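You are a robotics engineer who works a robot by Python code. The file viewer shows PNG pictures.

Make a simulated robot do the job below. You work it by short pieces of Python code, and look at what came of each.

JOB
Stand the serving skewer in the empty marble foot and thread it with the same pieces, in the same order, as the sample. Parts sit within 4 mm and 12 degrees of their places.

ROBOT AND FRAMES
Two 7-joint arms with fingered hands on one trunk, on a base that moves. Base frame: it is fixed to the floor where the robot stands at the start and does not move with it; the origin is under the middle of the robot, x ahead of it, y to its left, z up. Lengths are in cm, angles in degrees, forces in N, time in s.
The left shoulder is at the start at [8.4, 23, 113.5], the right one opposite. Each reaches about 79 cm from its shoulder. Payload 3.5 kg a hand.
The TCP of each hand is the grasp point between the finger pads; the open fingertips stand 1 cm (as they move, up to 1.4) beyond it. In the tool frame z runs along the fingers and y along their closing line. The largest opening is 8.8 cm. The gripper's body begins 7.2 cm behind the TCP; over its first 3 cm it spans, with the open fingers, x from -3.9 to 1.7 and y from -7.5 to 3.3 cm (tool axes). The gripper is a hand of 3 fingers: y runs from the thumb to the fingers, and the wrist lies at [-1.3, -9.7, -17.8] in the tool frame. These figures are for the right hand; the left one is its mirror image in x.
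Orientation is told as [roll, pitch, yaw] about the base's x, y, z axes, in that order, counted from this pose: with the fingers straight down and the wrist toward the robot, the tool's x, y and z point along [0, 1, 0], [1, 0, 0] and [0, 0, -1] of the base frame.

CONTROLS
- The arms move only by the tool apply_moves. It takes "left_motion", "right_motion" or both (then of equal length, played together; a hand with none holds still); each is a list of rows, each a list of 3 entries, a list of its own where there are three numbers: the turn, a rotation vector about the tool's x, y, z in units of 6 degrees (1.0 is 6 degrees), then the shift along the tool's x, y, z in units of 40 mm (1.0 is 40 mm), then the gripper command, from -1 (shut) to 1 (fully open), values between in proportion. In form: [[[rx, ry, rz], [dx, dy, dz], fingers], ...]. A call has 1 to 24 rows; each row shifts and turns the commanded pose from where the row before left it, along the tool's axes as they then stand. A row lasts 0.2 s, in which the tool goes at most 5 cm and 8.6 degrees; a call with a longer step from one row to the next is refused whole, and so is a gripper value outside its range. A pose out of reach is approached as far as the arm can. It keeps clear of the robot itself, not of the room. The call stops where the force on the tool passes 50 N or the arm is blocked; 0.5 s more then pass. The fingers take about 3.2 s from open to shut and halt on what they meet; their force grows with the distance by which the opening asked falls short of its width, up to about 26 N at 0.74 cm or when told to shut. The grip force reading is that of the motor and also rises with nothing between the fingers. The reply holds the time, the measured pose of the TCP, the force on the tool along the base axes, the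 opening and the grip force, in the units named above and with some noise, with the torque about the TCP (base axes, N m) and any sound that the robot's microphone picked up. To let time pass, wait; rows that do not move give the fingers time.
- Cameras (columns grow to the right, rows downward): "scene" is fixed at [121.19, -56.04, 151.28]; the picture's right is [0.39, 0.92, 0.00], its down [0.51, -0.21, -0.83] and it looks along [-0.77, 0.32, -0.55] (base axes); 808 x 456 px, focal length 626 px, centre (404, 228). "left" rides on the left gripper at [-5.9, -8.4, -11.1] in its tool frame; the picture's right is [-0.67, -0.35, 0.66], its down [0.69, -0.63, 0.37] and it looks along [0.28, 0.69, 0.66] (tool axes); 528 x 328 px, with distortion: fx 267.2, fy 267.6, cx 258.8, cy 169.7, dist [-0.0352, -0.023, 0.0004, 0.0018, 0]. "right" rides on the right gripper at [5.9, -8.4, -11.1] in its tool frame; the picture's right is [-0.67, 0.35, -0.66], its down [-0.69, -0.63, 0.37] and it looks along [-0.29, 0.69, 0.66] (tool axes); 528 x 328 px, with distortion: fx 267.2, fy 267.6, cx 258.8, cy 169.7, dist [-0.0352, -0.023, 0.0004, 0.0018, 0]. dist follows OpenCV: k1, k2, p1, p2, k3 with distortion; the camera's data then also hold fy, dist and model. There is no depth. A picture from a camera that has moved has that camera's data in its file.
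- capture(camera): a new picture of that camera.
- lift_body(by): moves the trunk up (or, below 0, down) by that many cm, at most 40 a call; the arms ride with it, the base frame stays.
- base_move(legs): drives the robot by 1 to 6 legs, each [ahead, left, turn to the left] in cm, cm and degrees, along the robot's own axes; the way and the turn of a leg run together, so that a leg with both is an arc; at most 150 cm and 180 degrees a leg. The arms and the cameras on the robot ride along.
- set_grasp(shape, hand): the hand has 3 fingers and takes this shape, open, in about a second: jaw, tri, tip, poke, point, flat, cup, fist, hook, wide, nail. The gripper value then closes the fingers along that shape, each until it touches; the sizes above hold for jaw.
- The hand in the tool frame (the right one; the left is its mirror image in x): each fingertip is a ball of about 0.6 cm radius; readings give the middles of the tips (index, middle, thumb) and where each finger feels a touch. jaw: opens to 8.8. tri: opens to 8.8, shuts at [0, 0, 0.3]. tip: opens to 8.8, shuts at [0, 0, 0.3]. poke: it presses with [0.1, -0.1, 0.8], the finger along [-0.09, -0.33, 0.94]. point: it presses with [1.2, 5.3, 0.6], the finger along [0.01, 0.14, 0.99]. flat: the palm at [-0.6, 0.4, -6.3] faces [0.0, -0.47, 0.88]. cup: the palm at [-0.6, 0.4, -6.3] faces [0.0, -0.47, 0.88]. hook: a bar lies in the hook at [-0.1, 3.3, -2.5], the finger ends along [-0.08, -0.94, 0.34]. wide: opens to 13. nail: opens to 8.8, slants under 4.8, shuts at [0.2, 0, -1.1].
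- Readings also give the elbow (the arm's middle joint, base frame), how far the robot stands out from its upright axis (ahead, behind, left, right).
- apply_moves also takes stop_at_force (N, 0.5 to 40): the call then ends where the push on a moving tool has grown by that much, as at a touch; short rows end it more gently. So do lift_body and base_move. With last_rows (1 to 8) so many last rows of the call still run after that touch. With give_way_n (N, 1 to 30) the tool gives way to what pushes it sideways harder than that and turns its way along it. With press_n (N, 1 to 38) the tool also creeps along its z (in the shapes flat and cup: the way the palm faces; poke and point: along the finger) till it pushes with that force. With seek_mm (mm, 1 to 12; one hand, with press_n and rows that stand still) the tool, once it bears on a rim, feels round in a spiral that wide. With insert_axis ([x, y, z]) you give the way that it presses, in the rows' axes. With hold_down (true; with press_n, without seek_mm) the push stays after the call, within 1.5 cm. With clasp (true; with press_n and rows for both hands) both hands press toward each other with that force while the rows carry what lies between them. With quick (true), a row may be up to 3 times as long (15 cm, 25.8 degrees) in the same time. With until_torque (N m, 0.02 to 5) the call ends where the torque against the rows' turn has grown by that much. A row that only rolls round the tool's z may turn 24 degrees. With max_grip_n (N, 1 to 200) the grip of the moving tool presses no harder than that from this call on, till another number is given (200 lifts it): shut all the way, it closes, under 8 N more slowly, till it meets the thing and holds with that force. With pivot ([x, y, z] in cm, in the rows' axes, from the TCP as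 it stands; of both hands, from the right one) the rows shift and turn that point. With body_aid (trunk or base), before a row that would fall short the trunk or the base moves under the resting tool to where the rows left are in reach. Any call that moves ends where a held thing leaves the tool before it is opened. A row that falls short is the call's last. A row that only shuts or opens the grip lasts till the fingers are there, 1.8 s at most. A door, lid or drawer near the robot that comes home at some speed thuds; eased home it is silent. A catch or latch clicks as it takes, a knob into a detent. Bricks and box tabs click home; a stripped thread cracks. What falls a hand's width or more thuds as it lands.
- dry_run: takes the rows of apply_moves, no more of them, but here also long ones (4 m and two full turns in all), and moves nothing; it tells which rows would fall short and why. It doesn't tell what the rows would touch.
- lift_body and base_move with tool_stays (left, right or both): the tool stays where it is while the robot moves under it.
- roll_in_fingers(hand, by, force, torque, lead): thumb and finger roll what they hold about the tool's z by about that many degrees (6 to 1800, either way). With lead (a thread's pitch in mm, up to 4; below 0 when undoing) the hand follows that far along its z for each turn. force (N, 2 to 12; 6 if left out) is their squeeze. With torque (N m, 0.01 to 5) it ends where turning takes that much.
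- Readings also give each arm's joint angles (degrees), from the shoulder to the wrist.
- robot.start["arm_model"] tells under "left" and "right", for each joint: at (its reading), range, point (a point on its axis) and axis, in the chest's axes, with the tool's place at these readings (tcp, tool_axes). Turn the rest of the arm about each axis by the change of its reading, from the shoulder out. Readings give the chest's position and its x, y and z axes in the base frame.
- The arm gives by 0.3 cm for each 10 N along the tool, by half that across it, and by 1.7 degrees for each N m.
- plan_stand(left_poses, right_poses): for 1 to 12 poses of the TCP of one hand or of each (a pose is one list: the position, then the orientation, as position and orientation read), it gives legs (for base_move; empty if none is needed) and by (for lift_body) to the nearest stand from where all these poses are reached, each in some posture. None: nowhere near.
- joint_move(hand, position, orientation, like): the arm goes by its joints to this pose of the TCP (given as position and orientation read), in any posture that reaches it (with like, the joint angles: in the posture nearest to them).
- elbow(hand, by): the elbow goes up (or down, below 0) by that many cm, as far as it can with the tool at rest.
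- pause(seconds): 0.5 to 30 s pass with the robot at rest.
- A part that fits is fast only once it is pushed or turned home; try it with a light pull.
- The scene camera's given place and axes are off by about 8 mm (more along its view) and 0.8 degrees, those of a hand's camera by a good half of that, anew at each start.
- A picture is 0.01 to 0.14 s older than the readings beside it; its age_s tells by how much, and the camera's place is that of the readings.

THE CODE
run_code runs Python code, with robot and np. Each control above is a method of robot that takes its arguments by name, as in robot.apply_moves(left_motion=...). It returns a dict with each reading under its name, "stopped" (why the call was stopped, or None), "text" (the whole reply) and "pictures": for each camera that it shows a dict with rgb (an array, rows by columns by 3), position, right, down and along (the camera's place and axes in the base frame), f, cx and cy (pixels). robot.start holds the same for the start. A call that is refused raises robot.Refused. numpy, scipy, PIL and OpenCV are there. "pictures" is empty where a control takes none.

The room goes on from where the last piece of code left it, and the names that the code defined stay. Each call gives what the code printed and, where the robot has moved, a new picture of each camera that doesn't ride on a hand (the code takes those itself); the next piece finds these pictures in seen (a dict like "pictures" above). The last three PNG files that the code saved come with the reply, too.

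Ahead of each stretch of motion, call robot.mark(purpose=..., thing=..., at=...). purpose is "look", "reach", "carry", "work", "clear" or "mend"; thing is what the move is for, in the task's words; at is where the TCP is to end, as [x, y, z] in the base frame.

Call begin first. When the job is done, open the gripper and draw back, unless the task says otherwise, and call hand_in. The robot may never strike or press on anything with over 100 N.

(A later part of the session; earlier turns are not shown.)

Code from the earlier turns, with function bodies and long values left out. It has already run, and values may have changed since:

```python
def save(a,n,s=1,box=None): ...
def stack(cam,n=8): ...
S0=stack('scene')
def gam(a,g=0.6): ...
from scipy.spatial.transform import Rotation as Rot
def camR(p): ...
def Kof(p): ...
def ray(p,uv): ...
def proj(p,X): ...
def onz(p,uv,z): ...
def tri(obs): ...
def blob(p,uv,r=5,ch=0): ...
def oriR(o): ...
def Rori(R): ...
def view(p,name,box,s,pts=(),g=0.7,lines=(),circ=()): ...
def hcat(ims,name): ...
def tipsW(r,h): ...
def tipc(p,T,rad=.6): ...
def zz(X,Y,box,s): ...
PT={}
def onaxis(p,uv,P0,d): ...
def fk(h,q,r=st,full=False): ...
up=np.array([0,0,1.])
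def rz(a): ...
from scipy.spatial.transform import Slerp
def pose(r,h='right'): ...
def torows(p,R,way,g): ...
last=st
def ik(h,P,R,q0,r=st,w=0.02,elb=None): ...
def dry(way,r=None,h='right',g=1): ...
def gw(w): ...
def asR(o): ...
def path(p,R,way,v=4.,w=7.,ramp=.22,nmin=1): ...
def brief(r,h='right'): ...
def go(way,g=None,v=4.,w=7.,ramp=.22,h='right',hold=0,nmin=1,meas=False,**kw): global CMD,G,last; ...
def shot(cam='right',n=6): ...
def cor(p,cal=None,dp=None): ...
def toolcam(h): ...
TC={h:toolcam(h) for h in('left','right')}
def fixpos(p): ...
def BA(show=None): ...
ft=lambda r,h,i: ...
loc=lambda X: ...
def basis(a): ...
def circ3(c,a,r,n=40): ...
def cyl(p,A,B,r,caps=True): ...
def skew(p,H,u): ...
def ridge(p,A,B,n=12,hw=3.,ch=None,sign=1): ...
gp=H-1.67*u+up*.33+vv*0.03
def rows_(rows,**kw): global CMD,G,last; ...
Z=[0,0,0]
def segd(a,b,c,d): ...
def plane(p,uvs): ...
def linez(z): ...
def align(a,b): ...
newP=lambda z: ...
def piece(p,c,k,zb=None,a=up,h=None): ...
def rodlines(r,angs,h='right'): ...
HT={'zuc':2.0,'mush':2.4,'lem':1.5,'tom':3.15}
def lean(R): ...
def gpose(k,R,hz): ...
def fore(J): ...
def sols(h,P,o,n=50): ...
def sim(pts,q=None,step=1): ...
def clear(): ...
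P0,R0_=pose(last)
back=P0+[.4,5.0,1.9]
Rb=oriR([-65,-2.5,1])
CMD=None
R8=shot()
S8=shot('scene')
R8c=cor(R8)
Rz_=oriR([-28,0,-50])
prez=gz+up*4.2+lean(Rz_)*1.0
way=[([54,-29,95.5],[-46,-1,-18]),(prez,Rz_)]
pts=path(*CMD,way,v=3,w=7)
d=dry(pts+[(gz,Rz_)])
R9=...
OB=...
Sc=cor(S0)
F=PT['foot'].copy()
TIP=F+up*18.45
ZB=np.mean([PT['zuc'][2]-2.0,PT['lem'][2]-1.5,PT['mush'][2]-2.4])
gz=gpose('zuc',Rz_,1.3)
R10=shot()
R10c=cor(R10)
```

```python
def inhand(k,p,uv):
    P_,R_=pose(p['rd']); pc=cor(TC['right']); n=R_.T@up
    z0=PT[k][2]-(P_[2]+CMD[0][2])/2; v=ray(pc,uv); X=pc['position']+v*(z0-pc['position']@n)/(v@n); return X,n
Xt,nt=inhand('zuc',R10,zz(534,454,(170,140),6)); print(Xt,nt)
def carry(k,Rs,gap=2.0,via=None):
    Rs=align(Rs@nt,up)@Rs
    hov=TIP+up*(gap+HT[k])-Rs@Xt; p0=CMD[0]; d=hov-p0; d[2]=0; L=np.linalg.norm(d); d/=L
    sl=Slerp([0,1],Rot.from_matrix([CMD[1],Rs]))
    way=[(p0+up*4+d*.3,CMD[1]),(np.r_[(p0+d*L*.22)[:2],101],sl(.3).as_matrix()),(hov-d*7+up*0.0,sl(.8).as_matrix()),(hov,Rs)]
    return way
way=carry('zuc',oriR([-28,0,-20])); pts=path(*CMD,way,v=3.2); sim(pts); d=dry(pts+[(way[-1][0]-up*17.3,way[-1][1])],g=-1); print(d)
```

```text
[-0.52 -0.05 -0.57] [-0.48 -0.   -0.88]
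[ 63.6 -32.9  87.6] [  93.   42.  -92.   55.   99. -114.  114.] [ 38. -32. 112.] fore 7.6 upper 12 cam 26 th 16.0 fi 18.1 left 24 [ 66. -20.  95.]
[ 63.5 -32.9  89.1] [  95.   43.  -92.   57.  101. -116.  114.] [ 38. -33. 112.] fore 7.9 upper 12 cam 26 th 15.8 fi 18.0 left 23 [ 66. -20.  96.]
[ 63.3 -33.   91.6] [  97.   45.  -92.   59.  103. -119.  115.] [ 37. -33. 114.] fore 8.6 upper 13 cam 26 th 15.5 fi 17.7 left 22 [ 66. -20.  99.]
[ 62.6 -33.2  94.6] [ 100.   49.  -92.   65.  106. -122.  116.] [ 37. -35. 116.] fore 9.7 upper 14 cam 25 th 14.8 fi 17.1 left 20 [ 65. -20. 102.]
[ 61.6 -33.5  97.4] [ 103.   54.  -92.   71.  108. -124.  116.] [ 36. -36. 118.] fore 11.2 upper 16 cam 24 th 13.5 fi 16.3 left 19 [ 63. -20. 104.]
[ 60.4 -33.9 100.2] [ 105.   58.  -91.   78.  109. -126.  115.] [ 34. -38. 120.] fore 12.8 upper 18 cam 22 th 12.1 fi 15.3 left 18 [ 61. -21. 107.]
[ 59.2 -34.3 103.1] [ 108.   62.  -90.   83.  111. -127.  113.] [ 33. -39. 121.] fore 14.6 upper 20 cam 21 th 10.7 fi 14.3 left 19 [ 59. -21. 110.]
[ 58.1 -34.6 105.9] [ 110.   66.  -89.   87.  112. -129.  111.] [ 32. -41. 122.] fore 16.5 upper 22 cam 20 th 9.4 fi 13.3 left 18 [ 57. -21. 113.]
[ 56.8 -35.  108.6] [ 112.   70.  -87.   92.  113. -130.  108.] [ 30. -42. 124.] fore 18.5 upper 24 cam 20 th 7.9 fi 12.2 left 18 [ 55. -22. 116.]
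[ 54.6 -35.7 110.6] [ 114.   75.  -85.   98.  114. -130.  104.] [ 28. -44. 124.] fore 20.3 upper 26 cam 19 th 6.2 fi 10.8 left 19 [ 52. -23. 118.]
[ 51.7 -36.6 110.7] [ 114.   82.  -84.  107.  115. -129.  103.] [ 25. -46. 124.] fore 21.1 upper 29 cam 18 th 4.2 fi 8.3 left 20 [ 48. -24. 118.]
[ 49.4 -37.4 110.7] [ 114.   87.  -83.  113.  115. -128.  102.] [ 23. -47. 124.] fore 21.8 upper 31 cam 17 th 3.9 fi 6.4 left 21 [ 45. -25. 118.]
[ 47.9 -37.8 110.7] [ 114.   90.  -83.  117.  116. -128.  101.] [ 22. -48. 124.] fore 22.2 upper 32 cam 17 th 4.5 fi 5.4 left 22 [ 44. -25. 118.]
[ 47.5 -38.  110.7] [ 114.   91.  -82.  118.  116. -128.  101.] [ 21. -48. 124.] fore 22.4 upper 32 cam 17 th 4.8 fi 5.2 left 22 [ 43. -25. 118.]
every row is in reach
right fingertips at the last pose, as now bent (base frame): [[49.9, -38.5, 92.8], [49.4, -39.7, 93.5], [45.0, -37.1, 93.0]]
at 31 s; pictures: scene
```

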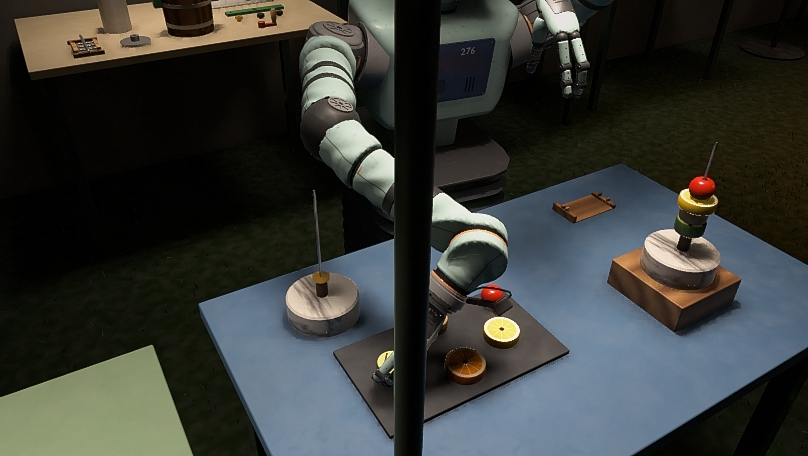

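```python
def hovshots(k):
    global Rh,Sh
    Rh=shot(); Sh=shot('scene'); fixpos(Rh); c=cor(Rh); P_,R_=pose(last); X=P_+R_@Xt; n=R_@nt
    tc=cor(TC['right'])
    view(Rh,'a.png',(130,150,310,290),6,g=.6,lines=piece(tc,Xt,k,a=nt,h=HT[k])+skew(c,F,-up),pts=[proj(tc,Xt),proj(c,TIP)])
    hcat([view(Sh,None,(285,135,345,215),10,g=.6,lines=piece(Sc,X,k,a=n,h=HT[k]),pts=[proj(Sc,X),proj(Sc,TIP)]),view(Sh,None,(285,135,345,215),10,g=.6)],'b.png')
robot.mark(purpose='carry',thing='zucchini slice',at=way[-1][0].tolist())
go(way,v=3.2); hovshots('zuc')
```

```text
14 rows
stopped None t 34.7
   right_position: [47.53, -38.12, 110.63]
   right_orientation: [-28.4, 0.3, -20.1]
   right_ft_force: [0.0, -0.3, 0.0]
   right_ft_torque: [0.03, 0.0, -0.02]
   right_grip_width: 3.75
   right_finger_force: 5.5
   right_shape: jaw
   right_fingertips: [[0.47, 2.41, 0.31], [-0.85, 2.48, 0.38], [0.14, -2.61, 0.14]]
   right_touch: [[0.51, 2.09, 0.23], [-0.67, 1.96, 0.25], [0.16, -2.19, 0.22]]
   right_joint angles: [114.1, 90.6, -82.2, 117.9, 116.1, -128.7, 101.6]
   right_elbow: [20.89, -48.61, 124.21]
   right joints allow a turn about the tool's z of: [60.0, -100.0]
   robot x, y, heading: [0.18, 0.23, -0.1]
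   chest position: [2.77, -0.06, 111.48]
at 35 s; pictures: scene, a.png, b.png
```

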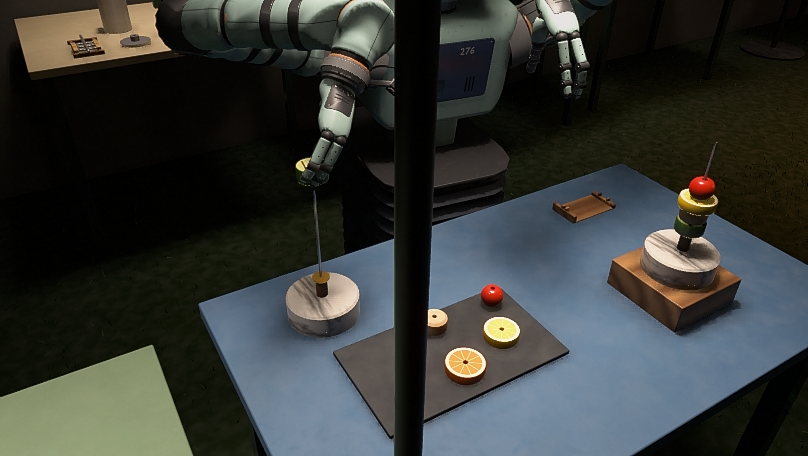

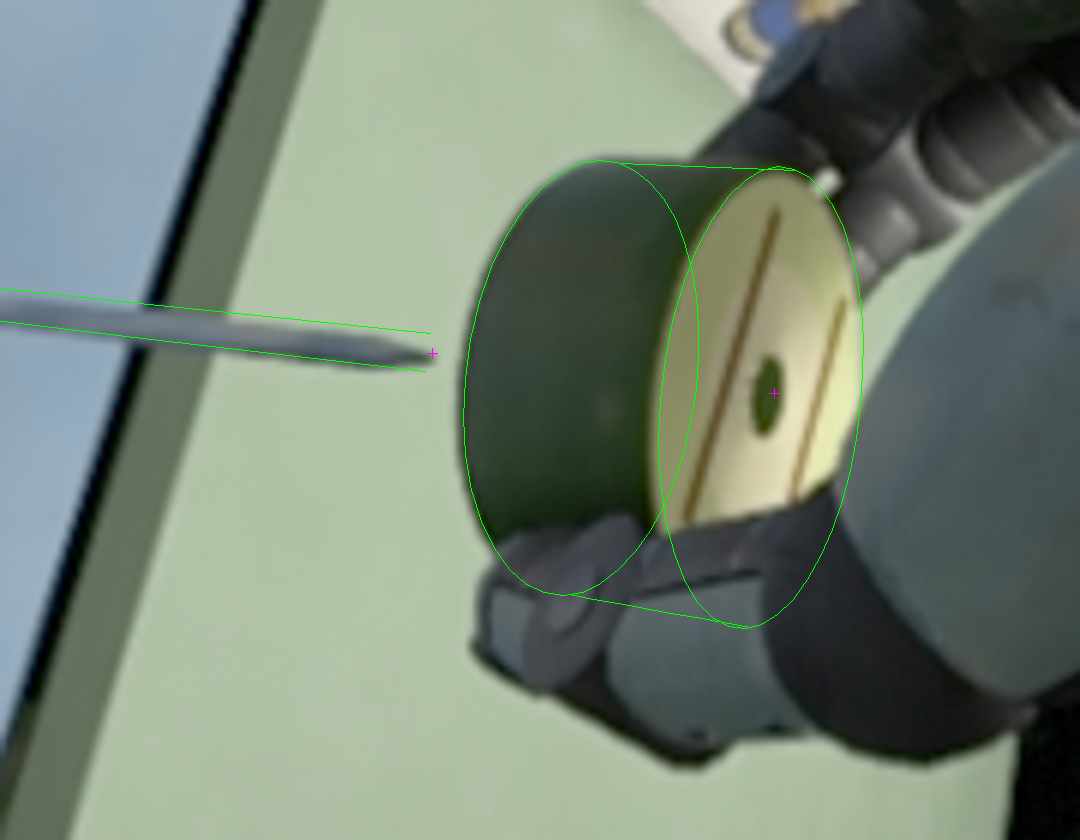

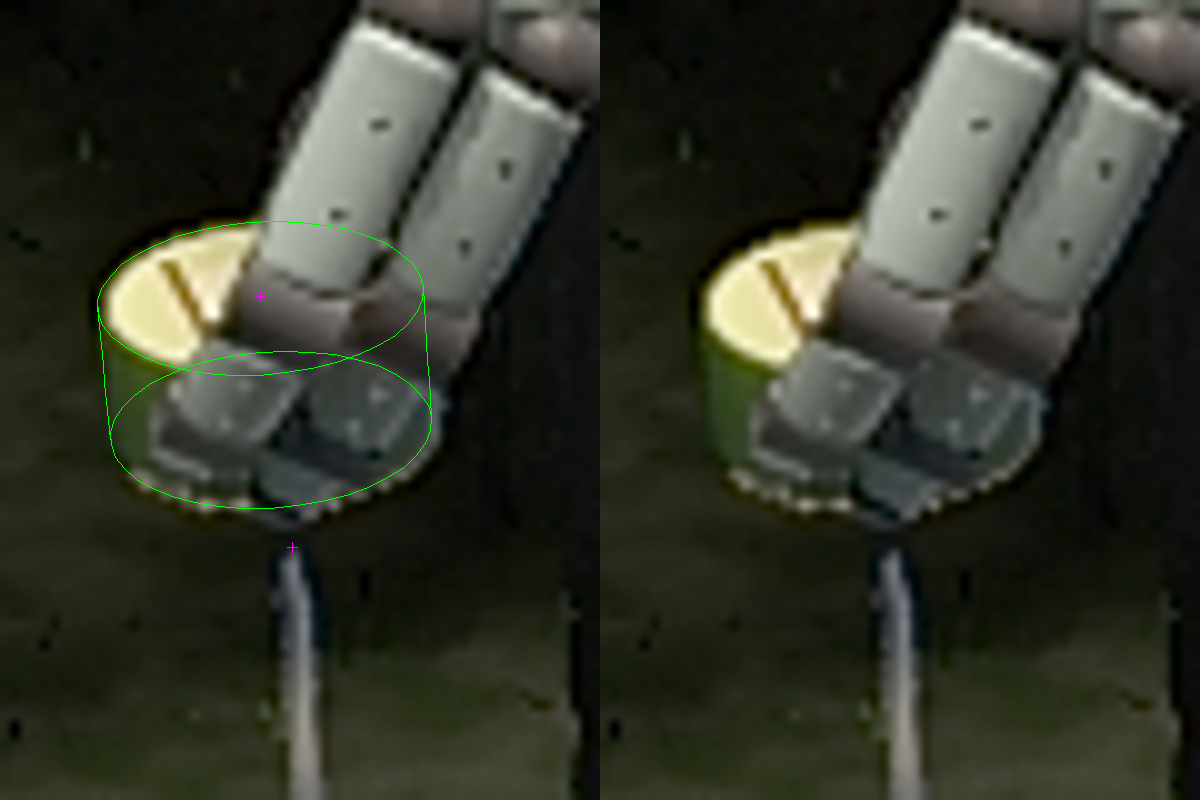

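```python
bh=(130,150);bq=(285,135)
def offs(hr,hs,tr_,ts):
    c=cor(Rh); X,e=tri([(c,zz(*hr,bh,6)),(Sc,zz(*hs,bq,10))]); T,e2=tri([(c,zz(*tr_,bh,6)),(Sc,zz(*ts,bq,10))])
    P_,R_=pose(last); print('hole',X,e,'pred',P_+R_@Xt,'tip',T,e2,'d',T-X); return X,T
X,T=offs((767,395),(262,299),(437,357),(291,549))
d=T-X; d[2]=0; p0,Rs=CMD; gap=X[2]-HT['zuc']-T[2]; ZG=F[2]+3.4
fin=p0+np.r_[F[:2]-X[:2],ZG+HT['zuc']-X[2]]; print(gap,fin)
robot.mark(purpose='carry',thing='zucchini slice',at=fin.tolist())
go([(p0+d-up*(gap-.6),Rs),(p0+d-up*(gap+3.0),Rs)],v=.5,ramp=.1,stop_at_force=2.5)
hovshots('zuc')
```

```text
hole [ 47.36 -38.25 111.32] [array([0., 0.]), array([0., 0.])] pred [ 47.42 -38.28 111.38] tip [ 47.37 -38.15 107.46] [array([-0.3, -0.3]), array([-0.2, -0.1])] d [ 0.    0.1  -3.86]
1.8581000122155018 [ 47.48 -37.81  93.77]
11 rows
stopped None t 37.2
   right_position: [47.58, -37.9, 105.82]
   right_orientation: [-28.3, 0.4, -20.0]
   right_ft_force: [-0.2, -0.6, 0.0]
   right_ft_torque: [0.01, -0.01, 0.0]
   right_grip_width: 3.64
   right_finger_force: 5.7
   right_shape: jaw
   right_fingertips: [[0.48, 2.49, 0.43], [-0.85, 2.48, 0.38], [-0.01, -2.6, 0.16]]
   right_touch: [[0.49, 2.15, 0.43], [-0.69, 1.94, 0.29], [0.02, -2.16, 0.18]]
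   right_joint angles: [108.1, 90.6, -83.5, 122.0, 108.8, -123.1, 103.8]
   right_elbow: [21.32, -48.84, 122.63]
   right joints allow a turn about the tool's z of: [60.0, -110.0]
   robot x, y, heading: [0.18, 0.23, -0.1]
   chest position: [2.77, -0.07, 111.48]
at 37 s; pictures: scene, a.png, b.png
```

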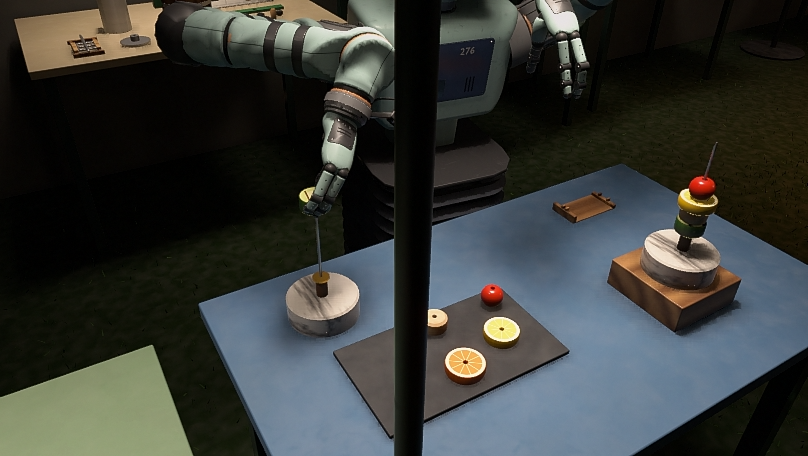

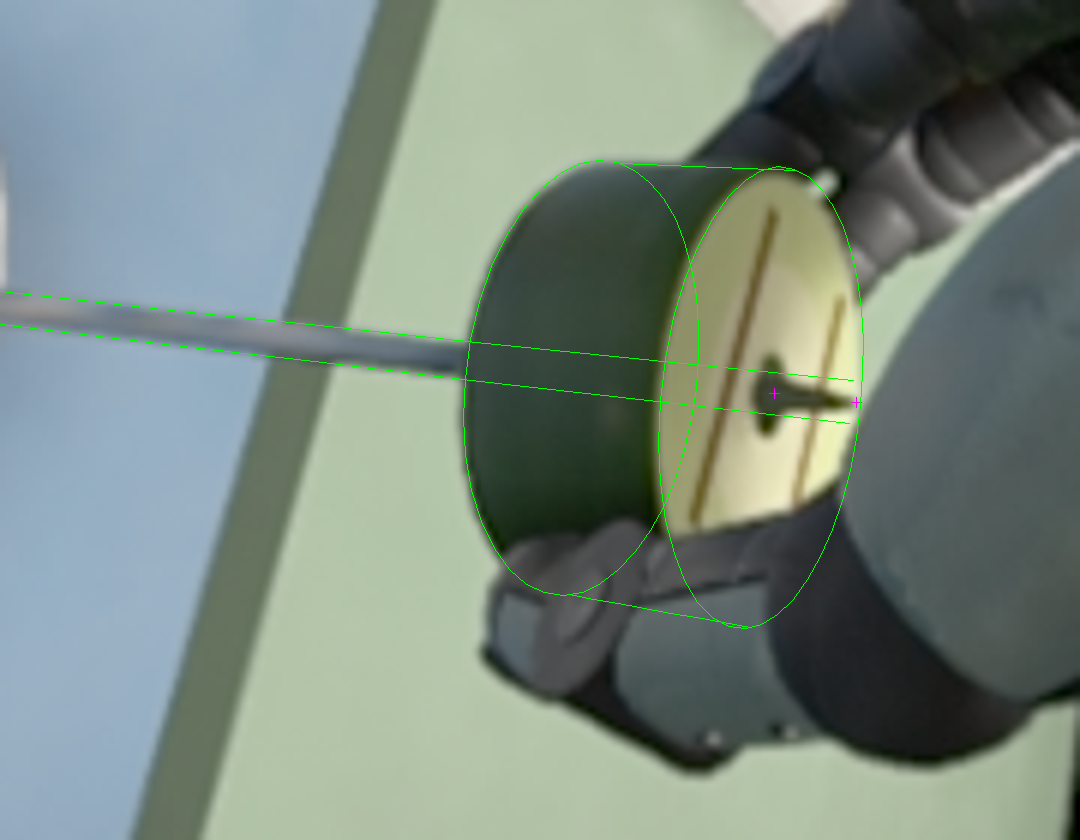

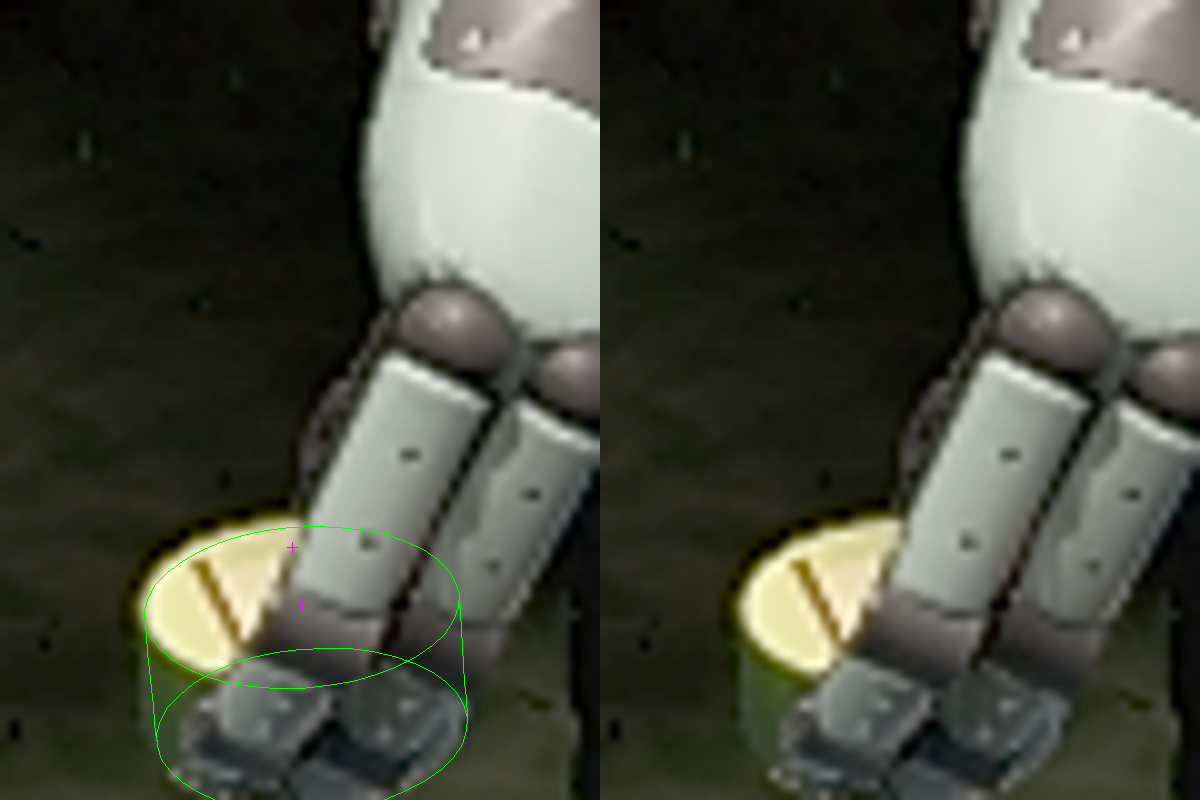

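```python
def lowshots(k):
    global Rl,Sl
    Rl=shot(); Sl=shot('scene'); fixpos(Rl); c=cor(Rl); tc=cor(TC['right'])
    view(Rl,'a.png',(110,130,370,310),4.5,g=.6,lines=piece(tc,Xt,k,a=nt,h=HT[k])+skew(c,F,-up),pts=[proj(tc,Xt)])
    hcat([view(Sl,None,(280,165,380,320),6,g=.6,lines=skew(Sc,F,-up)),view(Sl,None,(280,165,380,320),6,g=.6)],'b.png')
go([(fin-up*.08,Rs)],v=.6,ramp=.08,stop_at_force=3); lowshots('zuc')
```

```text
22 rows
stopped None t 42.8
   right_position: [47.48, -37.77, 93.67]
   right_orientation: [-28.5, 0.2, -20.0]
   right_ft_force: [0.9, 0.0, 1.2]
   right_ft_torque: [-0.01, -0.06, 0.0]
   right_grip_width: 3.64
   right_finger_force: 6.2
   right_shape: jaw
   right_fingertips: [[0.48, 2.49, 0.43], [-0.85, 2.48, 0.38], [-0.01, -2.6, 0.16]]
   right_touch: [[0.51, 2.14, 0.37], [-0.78, 1.91, 0.27], [0.01, -2.16, 0.3]]
   right_joint angles: [92.2, 86.2, -88.0, 125.1, 88.1, -111.5, 110.3]
   right_elbow: [23.65, -49.26, 118.7]
   right joints allow a turn about the tool's z of: [40.0, -140.0]
   robot x, y, heading: [0.18, 0.23, -0.1]
   chest position: [2.77, -0.05, 111.48]
at 43 s; pictures: scene, a.png, b.png
```

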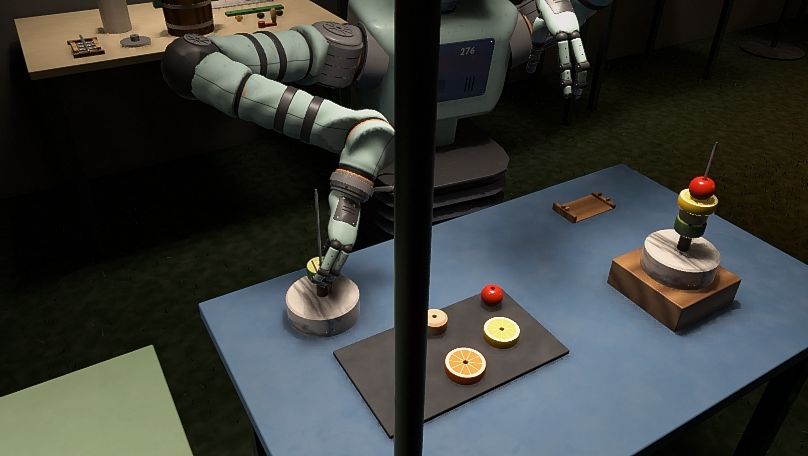

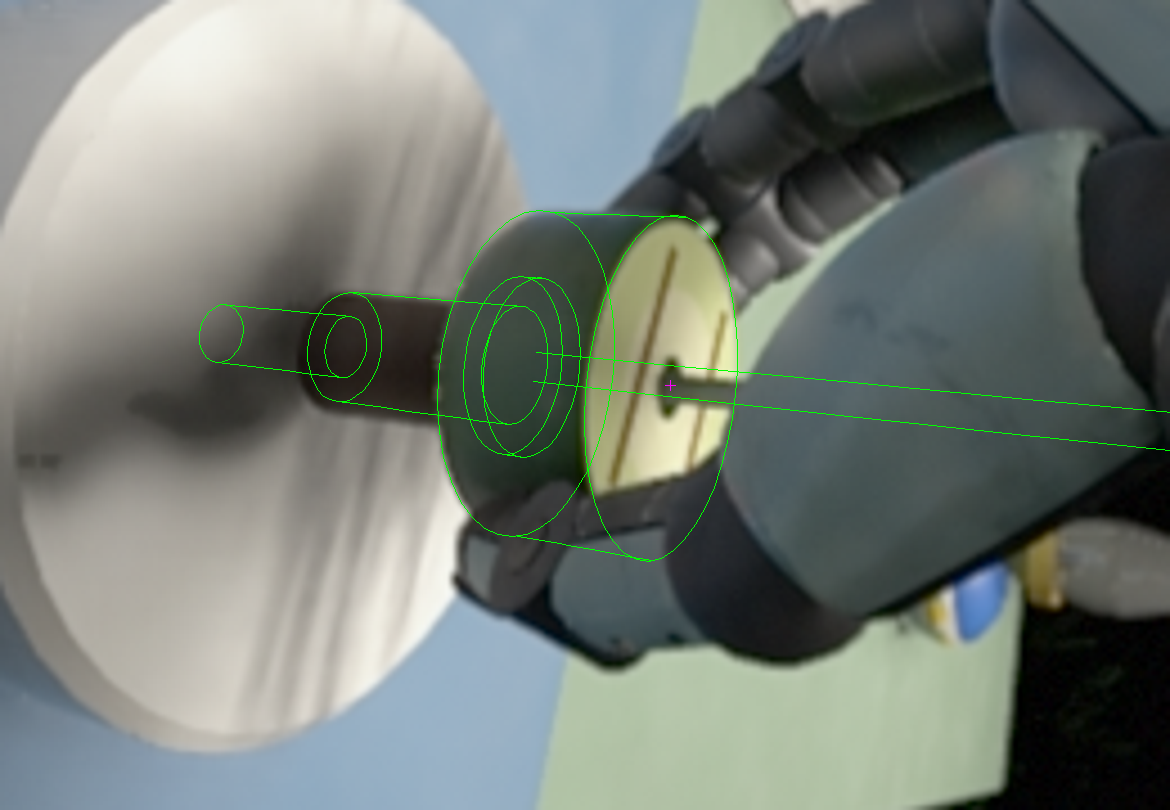

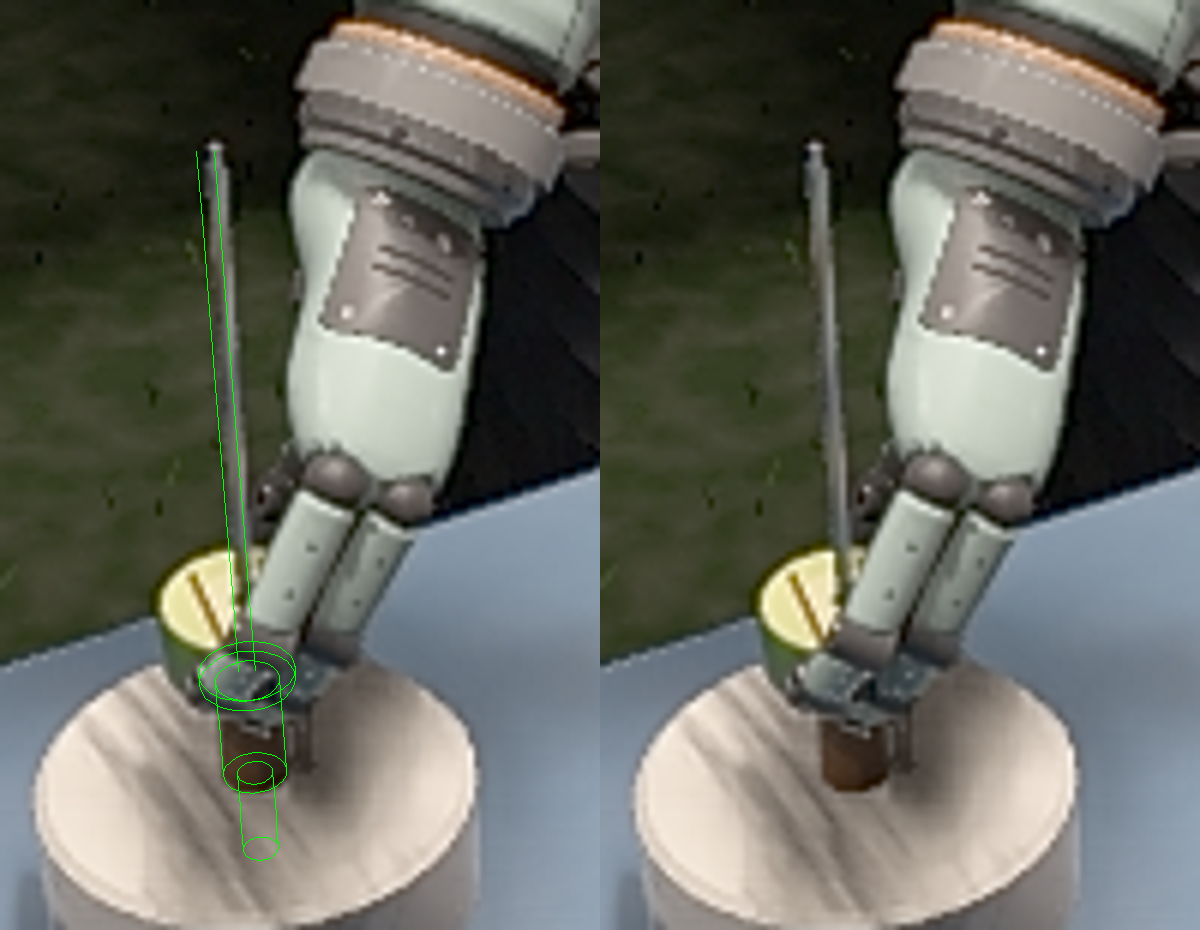

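```python
def release_and_reach(kold,nameold,k,name,Rg,hz,wopen,wnext):
    global gp,Rq
    p0,Rs=CMD; l=lean(Rs); back=p0+l*5+up*1.5
    gp=gpose(k,Rg,hz); pre=gp+up*4.4+lean(Rg)*.3
    way=[(back,Rs),(pre,Rg)]
    pts=path(p0,Rs,way,v=2.6,ramp=.28); sim(pts+[(gp,Rg)],step=2); d=dry(pts+[(gp,Rg)]); print(d)
    if not d.startswith('every'): return
    robot.mark(purpose='clear',thing=nameold,at=p0.tolist())
    rows_([[Z,Z,gw(wopen)]])
    robot.mark(purpose='reach',thing=name,at=gp.tolist())
    go(way,g=gw(wnext),v=2.6,ramp=.28); clear()
    Rq=shot(); fixpos(Rq); c=cor(Rq); Sq=shot('scene')
    view(Rq,'a.png',(0,0,528,328),2.4,g=.6,lines=piece(c,PT[k],k,h=HT[k])+skew(c,F,-up),pts=[proj(c,PT[k])])
    hcat([view(Sq,None,(280,180,365,320),6,g=.6,lines=skew(Sc,F,-up)),view(Sq,None,(280,180,365,320),6,g=.6)],'b.png')
Rg=oriR([-28,0,-20])
release_and_reach('zuc','zucchini slice','mush','beige piece',Rg,1.45,6.2,6.2)
```

```text
[ 47.6 -37.5  93.9] [  92.   85.  -88.  124.   88. -111.  110.] [ 24. -49. 118.] fore 11.9 upper 28 cam 14 th 3.9 fi 3.8 left 26 [ 43. -25. 101.]
[ 48.5 -34.7  95. ] [  96.   81.  -88.  123.   93. -116.  114.] [ 26. -47. 119.] fore 12.9 upper 26 cam 16 th 5.2 fi 4.6 left 23 [ 44. -22. 102.]
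[ 50.8 -30.5  95.1] [  99.   72.  -89.  117.   98. -120.  119.] [ 30. -44. 119.] fore 12.9 upper 22 cam 20 th 8.8 fi 8.6 left 18 [ 46. -18. 102.]
[ 53.7 -26.9  94.1] [  99.   62.  -89.  108.   98. -121.  120.] [ 33. -41. 118.] fore 12.1 upper 18 cam 24 th 12.7 fi 13.2 left 16 [ 49. -14. 101.]
[ 56.7 -24.2  92.5] [  98.   55.  -89.   99.   96. -119.  117.] [ 35. -38. 116.] fore 11.0 upper 15 cam 27 th 16.1 fi 17.2 left 15 [ 52. -12.  99.]
[ 57.8 -23.4  91.7] [  97.   52.  -89.   95.   94. -118.  116.] [ 36. -36. 115.] fore 10.6 upper 14 cam 28 th 17.3 fi 18.5 left 15 [ 53. -11.  99.]
[ 57.7 -23.7  87.3] [  92.   50.  -90.   94.   88. -114.  116.] [ 36. -36. 113.] fore 8.9 upper 13 cam 28 th 17.1 fi 18.3 left 18 [ 53. -11.  94.]
every row is in reach
right fingertips at the last pose, as now bent (base frame): [[60.1, -24.4, 86.5], [59.6, -25.5, 87.2], [55.2, -23.0, 86.9]]
stopped None t 44.2
   right_position: [47.39, -37.92, 93.6]
   right_orientation: [-28.5, 0.3, -20.0]
   right_ft_force: [-0.1, 0.9, 0.6]
   right_mean force: [0.33, -0.26, 0.7]
   right_ft_torque: [0.0, -0.01, 0.0]
   right_grip_width: 6.13
   right_finger_force: 0.0
   right_shape: jaw
   right_fingertips: [[0.53, 3.59, 0.42], [-0.9, 3.66, 0.31], [-0.03, -3.8, 0.15]]
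   right_joint angles: [92.2, 86.3, -88.0, 125.1, 88.1, -111.5, 110.3]
   right_elbow: [23.54, -49.14, 118.36]
   right joints allow a turn about the tool's z of: [40.0, -140.0]
   robot x, y, heading: [0.18, 0.23, -0.1]
   chest position: [2.78, -0.06, 111.48]
11 rows
stopped None t 46.9
   right_position: [57.78, -23.51, 91.49]
   right_orientation: [-28.2, 0.2, -19.7]
   right_ft_force: [0.5, 0.6, -0.8]
   right_ft_torque: [0.01, 0.01, -0.01]
   right_grip_width: 6.14
   right_finger_force: 0.0
   right_shape: jaw
   right_fingertips: [[0.53, 3.59, 0.42], [-0.9, 3.66, 0.31], [-0.03, -3.8, 0.15]]
   right_joint angles: [97.0, 52.4, -88.4, 96.5, 94.9, -118.6, 116.9]
   right_elbow: [35.75, -36.97, 115.2]
   right joints allow a turn about the tool's z of: [70.0, -140.0]
   robot x, y, heading: [0.18, 0.23, -0.1]
   chest position: [2.67, -0.1, 111.45]
forearm axis to skewer 10.7
at 47 s; pictures: scene, a.png, b.png
```

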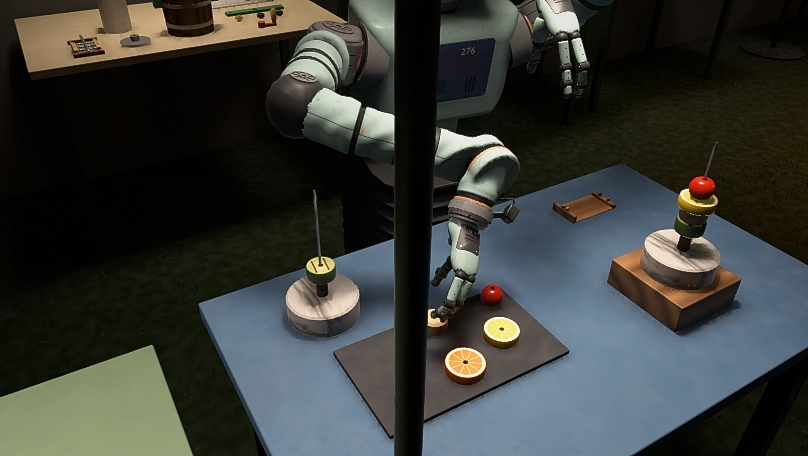

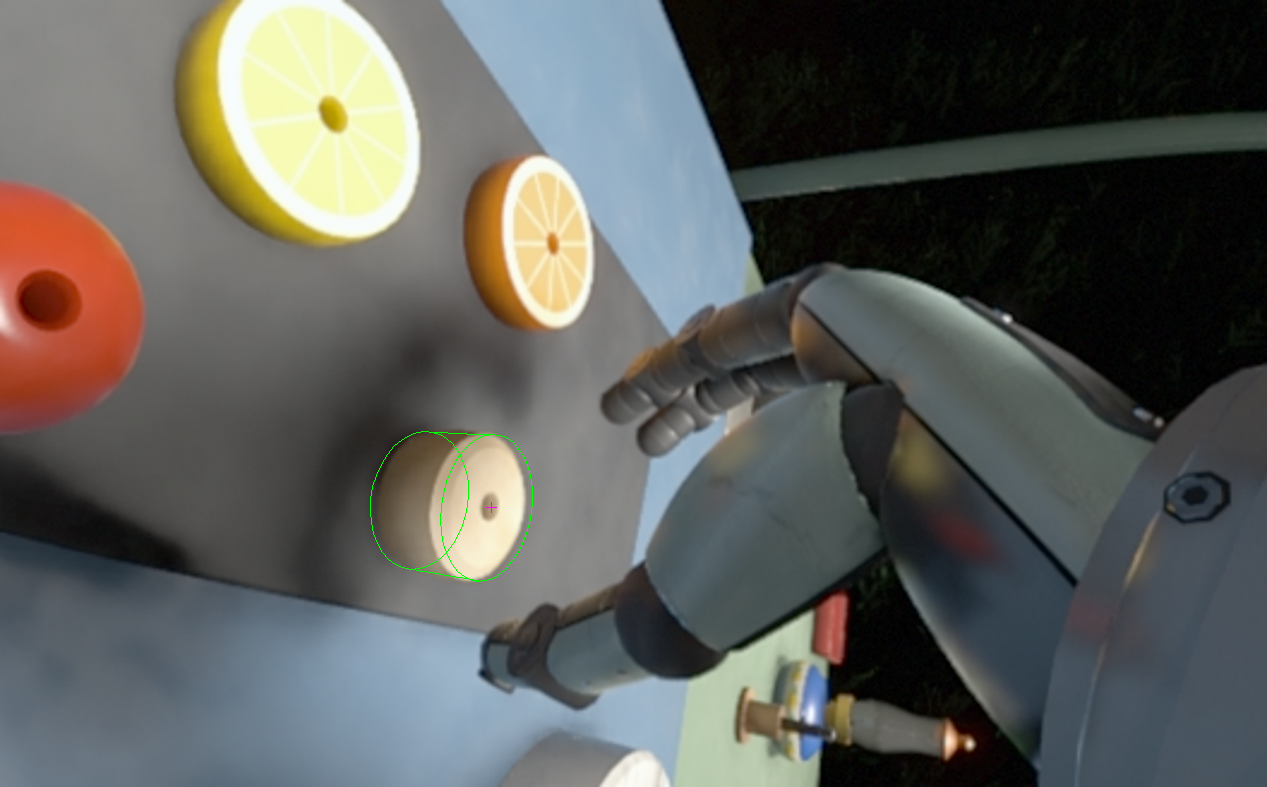

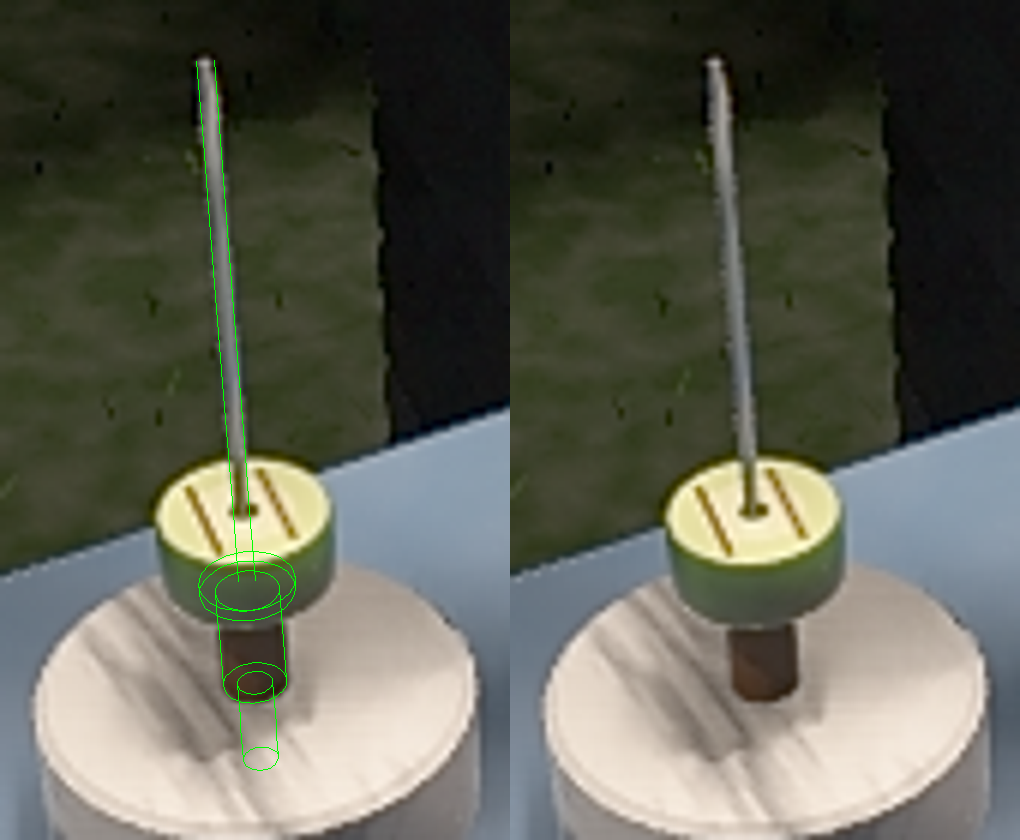

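```python
def grasp(k,name,f=8):
    global Rk
    robot.mark(purpose='reach',thing=name,at=gp.tolist())
    go([(gp,CMD[1])],v=1.2); clear()
    if not last['stopped']: rows_([[Z,Z,-1]]*2,max_grip_n=f)
    Rk=shot(); fixpos(Rk); c=cor(Rk)
    view(Rk,'a.png',(170,140,350,300),6,g=.6,lines=piece(c,PT[k],k,h=HT[k]),pts=[proj(c,PT[k])],circ=tipc(c,tipsW(last,'right')))
Rq1=Rq
OB+=[(Rq1,'mush',zz(490,507,(0,0),2.4),.5),(Rq1,'ora',zz(553,243,(0,0),2.4),.5),(Rq1,'lem',zz(333,114,(0,0),2.4),.6),(Rq1,'tom',zz(49,300,(0,0),2.4),1.)]
BA(['foot','mush','lem','tom']); Sc=cor(S0); F=PT['foot'].copy(); TIP=F+up*18.45
gp=gpose('mush',Rg,1.47)
grasp('mush','beige piece')
```

```text
cost 19.6 98
scene [ 0.03 -0.36  0.91 -0.39  0.24 -0.63] [0.24 0.36 0.19 0.22 0.14 0.12]
left [ 0.35  0.03  0.65 -0.19  0.1  -0.19] [0.11 0.09 0.16 0.18 0.2  0.13]
right [ 0.2   0.28 -0.6  -0.55  0.38 -0.48] [0.06 0.06 0.08 0.12 0.15 0.13]
foot [ 47.36 -38.11  88.99] [0.07 0.07 0.07]
mush [ 57.65 -23.92  88.19] [0.07 0.07 0.07]
lem [ 63.   -15.41  87.32] [0.08 0.07 0.08]
tom [ 55.87 -13.1   88.92] [0.08 0.07 0.09]
[array([ 0.02, -0.01, -0.  ,  0.01,  0.  , -0.02]), array([-0.04,  0.03,  0.01, -0.01, -0.02, -0.01]), array([ 0.02, -0.  , -0.04,  0.01,  0.01, -0.  ])]
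5 rows
stopped None t 48.3
   right_position: [57.63, -23.73, 87.14]
   right_orientation: [-28.2, 0.1, -19.7]
   right_ft_force: [-0.6, -0.3, -0.8]
   right_ft_torque: [0.02, 0.02, -0.01]
   right_grip_width: 6.14
   right_finger_force: 0.0
   right_shape: jaw
   right_fingertips: [[0.53, 3.59, 0.42], [-0.9, 3.66, 0.31], [-0.03, -3.8, 0.15]]
   right_joint angles: [92.4, 50.5, -89.5, 95.1, 88.8, -115.0, 117.3]
   right_elbow: [36.01, -36.42, 112.85]
   right joints allow a turn about the tool's z of: [70.0, -140.0]
   robot x, y, heading: [0.18, 0.23, -0.1]
   chest position: [2.67, -0.1, 111.46]
forearm axis to skewer 9.0
stopped None t 50.2
   right_position: [57.64, -23.74, 87.15]
   right_orientation: [-28.2, 0.1, -19.7]
   right_ft_force: [1.6, -1.0, -0.1]
   right_mean force: [0.1, -0.08, -0.08]
   right_ft_torque: [0.0, -0.01, 0.01]
   right_grip_width: 3.61
   right_finger_force: 6.2
   right_shape: jaw
   right_fingertips: [[0.43, 2.25, 0.38], [-0.9, 2.32, 0.32], [-0.06, -2.54, 0.11]]
   right_touch: [[0.39, 1.89, 0.29], [-0.75, 1.91, 0.42], [-0.1, -2.03, 0.2]]
   right_joint angles: [92.4, 50.5, -89.5, 95.1, 88.8, -115.0, 117.3]
   right_elbow: [36.01, -36.42, 112.85]
   right joints allow a turn about the tool's z of: [70.0, -140.0]
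   robot x, y, heading: [0.18, 0.23, -0.1]
   chest position: [2.67, -0.11, 111.45]
at 50 s; pictures: scene, a.png
```

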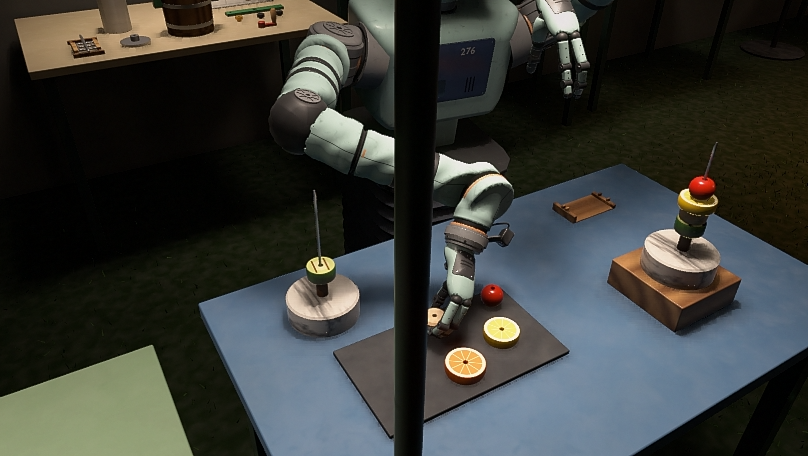

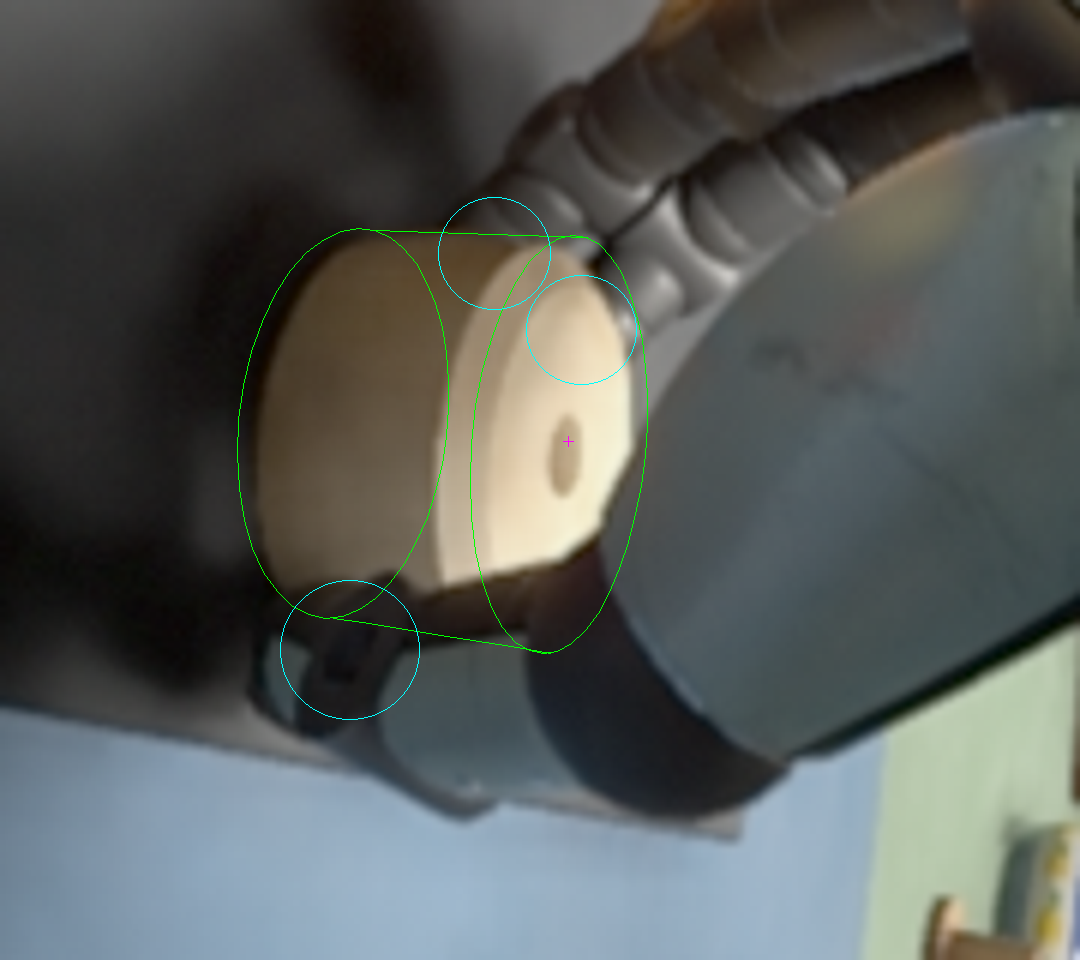

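```python
def leftclear(pts):
    q=np.array(last['right_joint angles']); PL,RL=pose(last,'left'); TL=tipsW(last,'left'); JL=fk('left',last['left_joint angles'],last,True)[2]
    segsL=[(TL[0],PL+RL@[0,3,-7],1.5),(TL[2],PL+RL@[0,-3,-7],1.5),(PL+RL@[0,2,-7],JL[5],4),(PL+RL@[-5.9,-8.4,-11.1],JL[6],2.5)]; m=99; ms=99
    for P_,R_ in pts:
        q,e=ik('right',P_,R_,q,last); J=fk('right',q,last,True)[2]
        segs=[(*fore(J),4.5),(J[5],P_+R_@[0,2,-7],4),(P_+R_@[5.9,-8.4,-11.1],J[6],2.5)]
        m=min(m,min(segd(a,b,c,d)-r1-r2 for a,b,r1 in segs for c,d,r2 in segsL)); ms=min(ms,segd(F,TIP,*fore(J))-4)
    print('clear of left hand %.1f, forearm of skewer %.1f'%(m,ms)); return min(m,ms)
def docarry(k,name,Rs):
    way=carry(k,Rs); pts=path(*CMD,way,v=3.2); m=leftclear(pts); d=dry(pts+[(way[-1][0]-up*15,way[-1][1])],g=-1); print(d)
    if m>2.5 and d.startswith('every'):
        robot.mark(purpose='carry',thing=name,at=way[-1][0].tolist()); go(way,v=3.2); hovshots(k)
Xt,nt=inhand('mush',Rk,zz(565,455,(170,140),6)); print(Xt,nt)
docarry('mush','beige piece',oriR([-28,0,-20]))
```

```text
[-0.77  0.1  -0.7 ] [-0.47 -0.   -0.88]
clear of left hand 5.6, forearm of skewer 5.0
every row is in reach
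right fingertips at the last pose, as now bent (base frame): [[49.6, -38.2, 95.3], [49.2, -39.4, 95.9], [45.0, -37.0, 95.6]]
14 rows
stopped None t 53.5
   right_position: [47.37, -37.76, 110.69]
   right_orientation: [-28.1, 0.1, -19.7]
   right_ft_force: [0.3, -0.8, -0.6]
   right_ft_torque: [0.01, 0.0, -0.02]
   right_grip_width: 3.57
   right_finger_force: 8.7
   right_shape: jaw
   right_fingertips: [[0.43, 2.25, 0.38], [-0.9, 2.32, 0.32], [0.0, -2.44, 0.19]]
   right_touch: [[0.42, 1.95, 0.24], [-0.8, 1.83, 0.21], [0.07, -1.96, 0.14]]
   right_joint angles: [114.5, 90.7, -82.2, 118.5, 116.4, -128.6, 101.9]
   right_elbow: [20.83, -48.37, 123.89]
   right joints allow a turn about the tool's z of: [60.0, -100.0]
   robot x, y, heading: [0.18, 0.23, -0.1]
   chest position: [2.78, -0.04, 111.35]
at 53 s; pictures: scene, a.png, b.png
```

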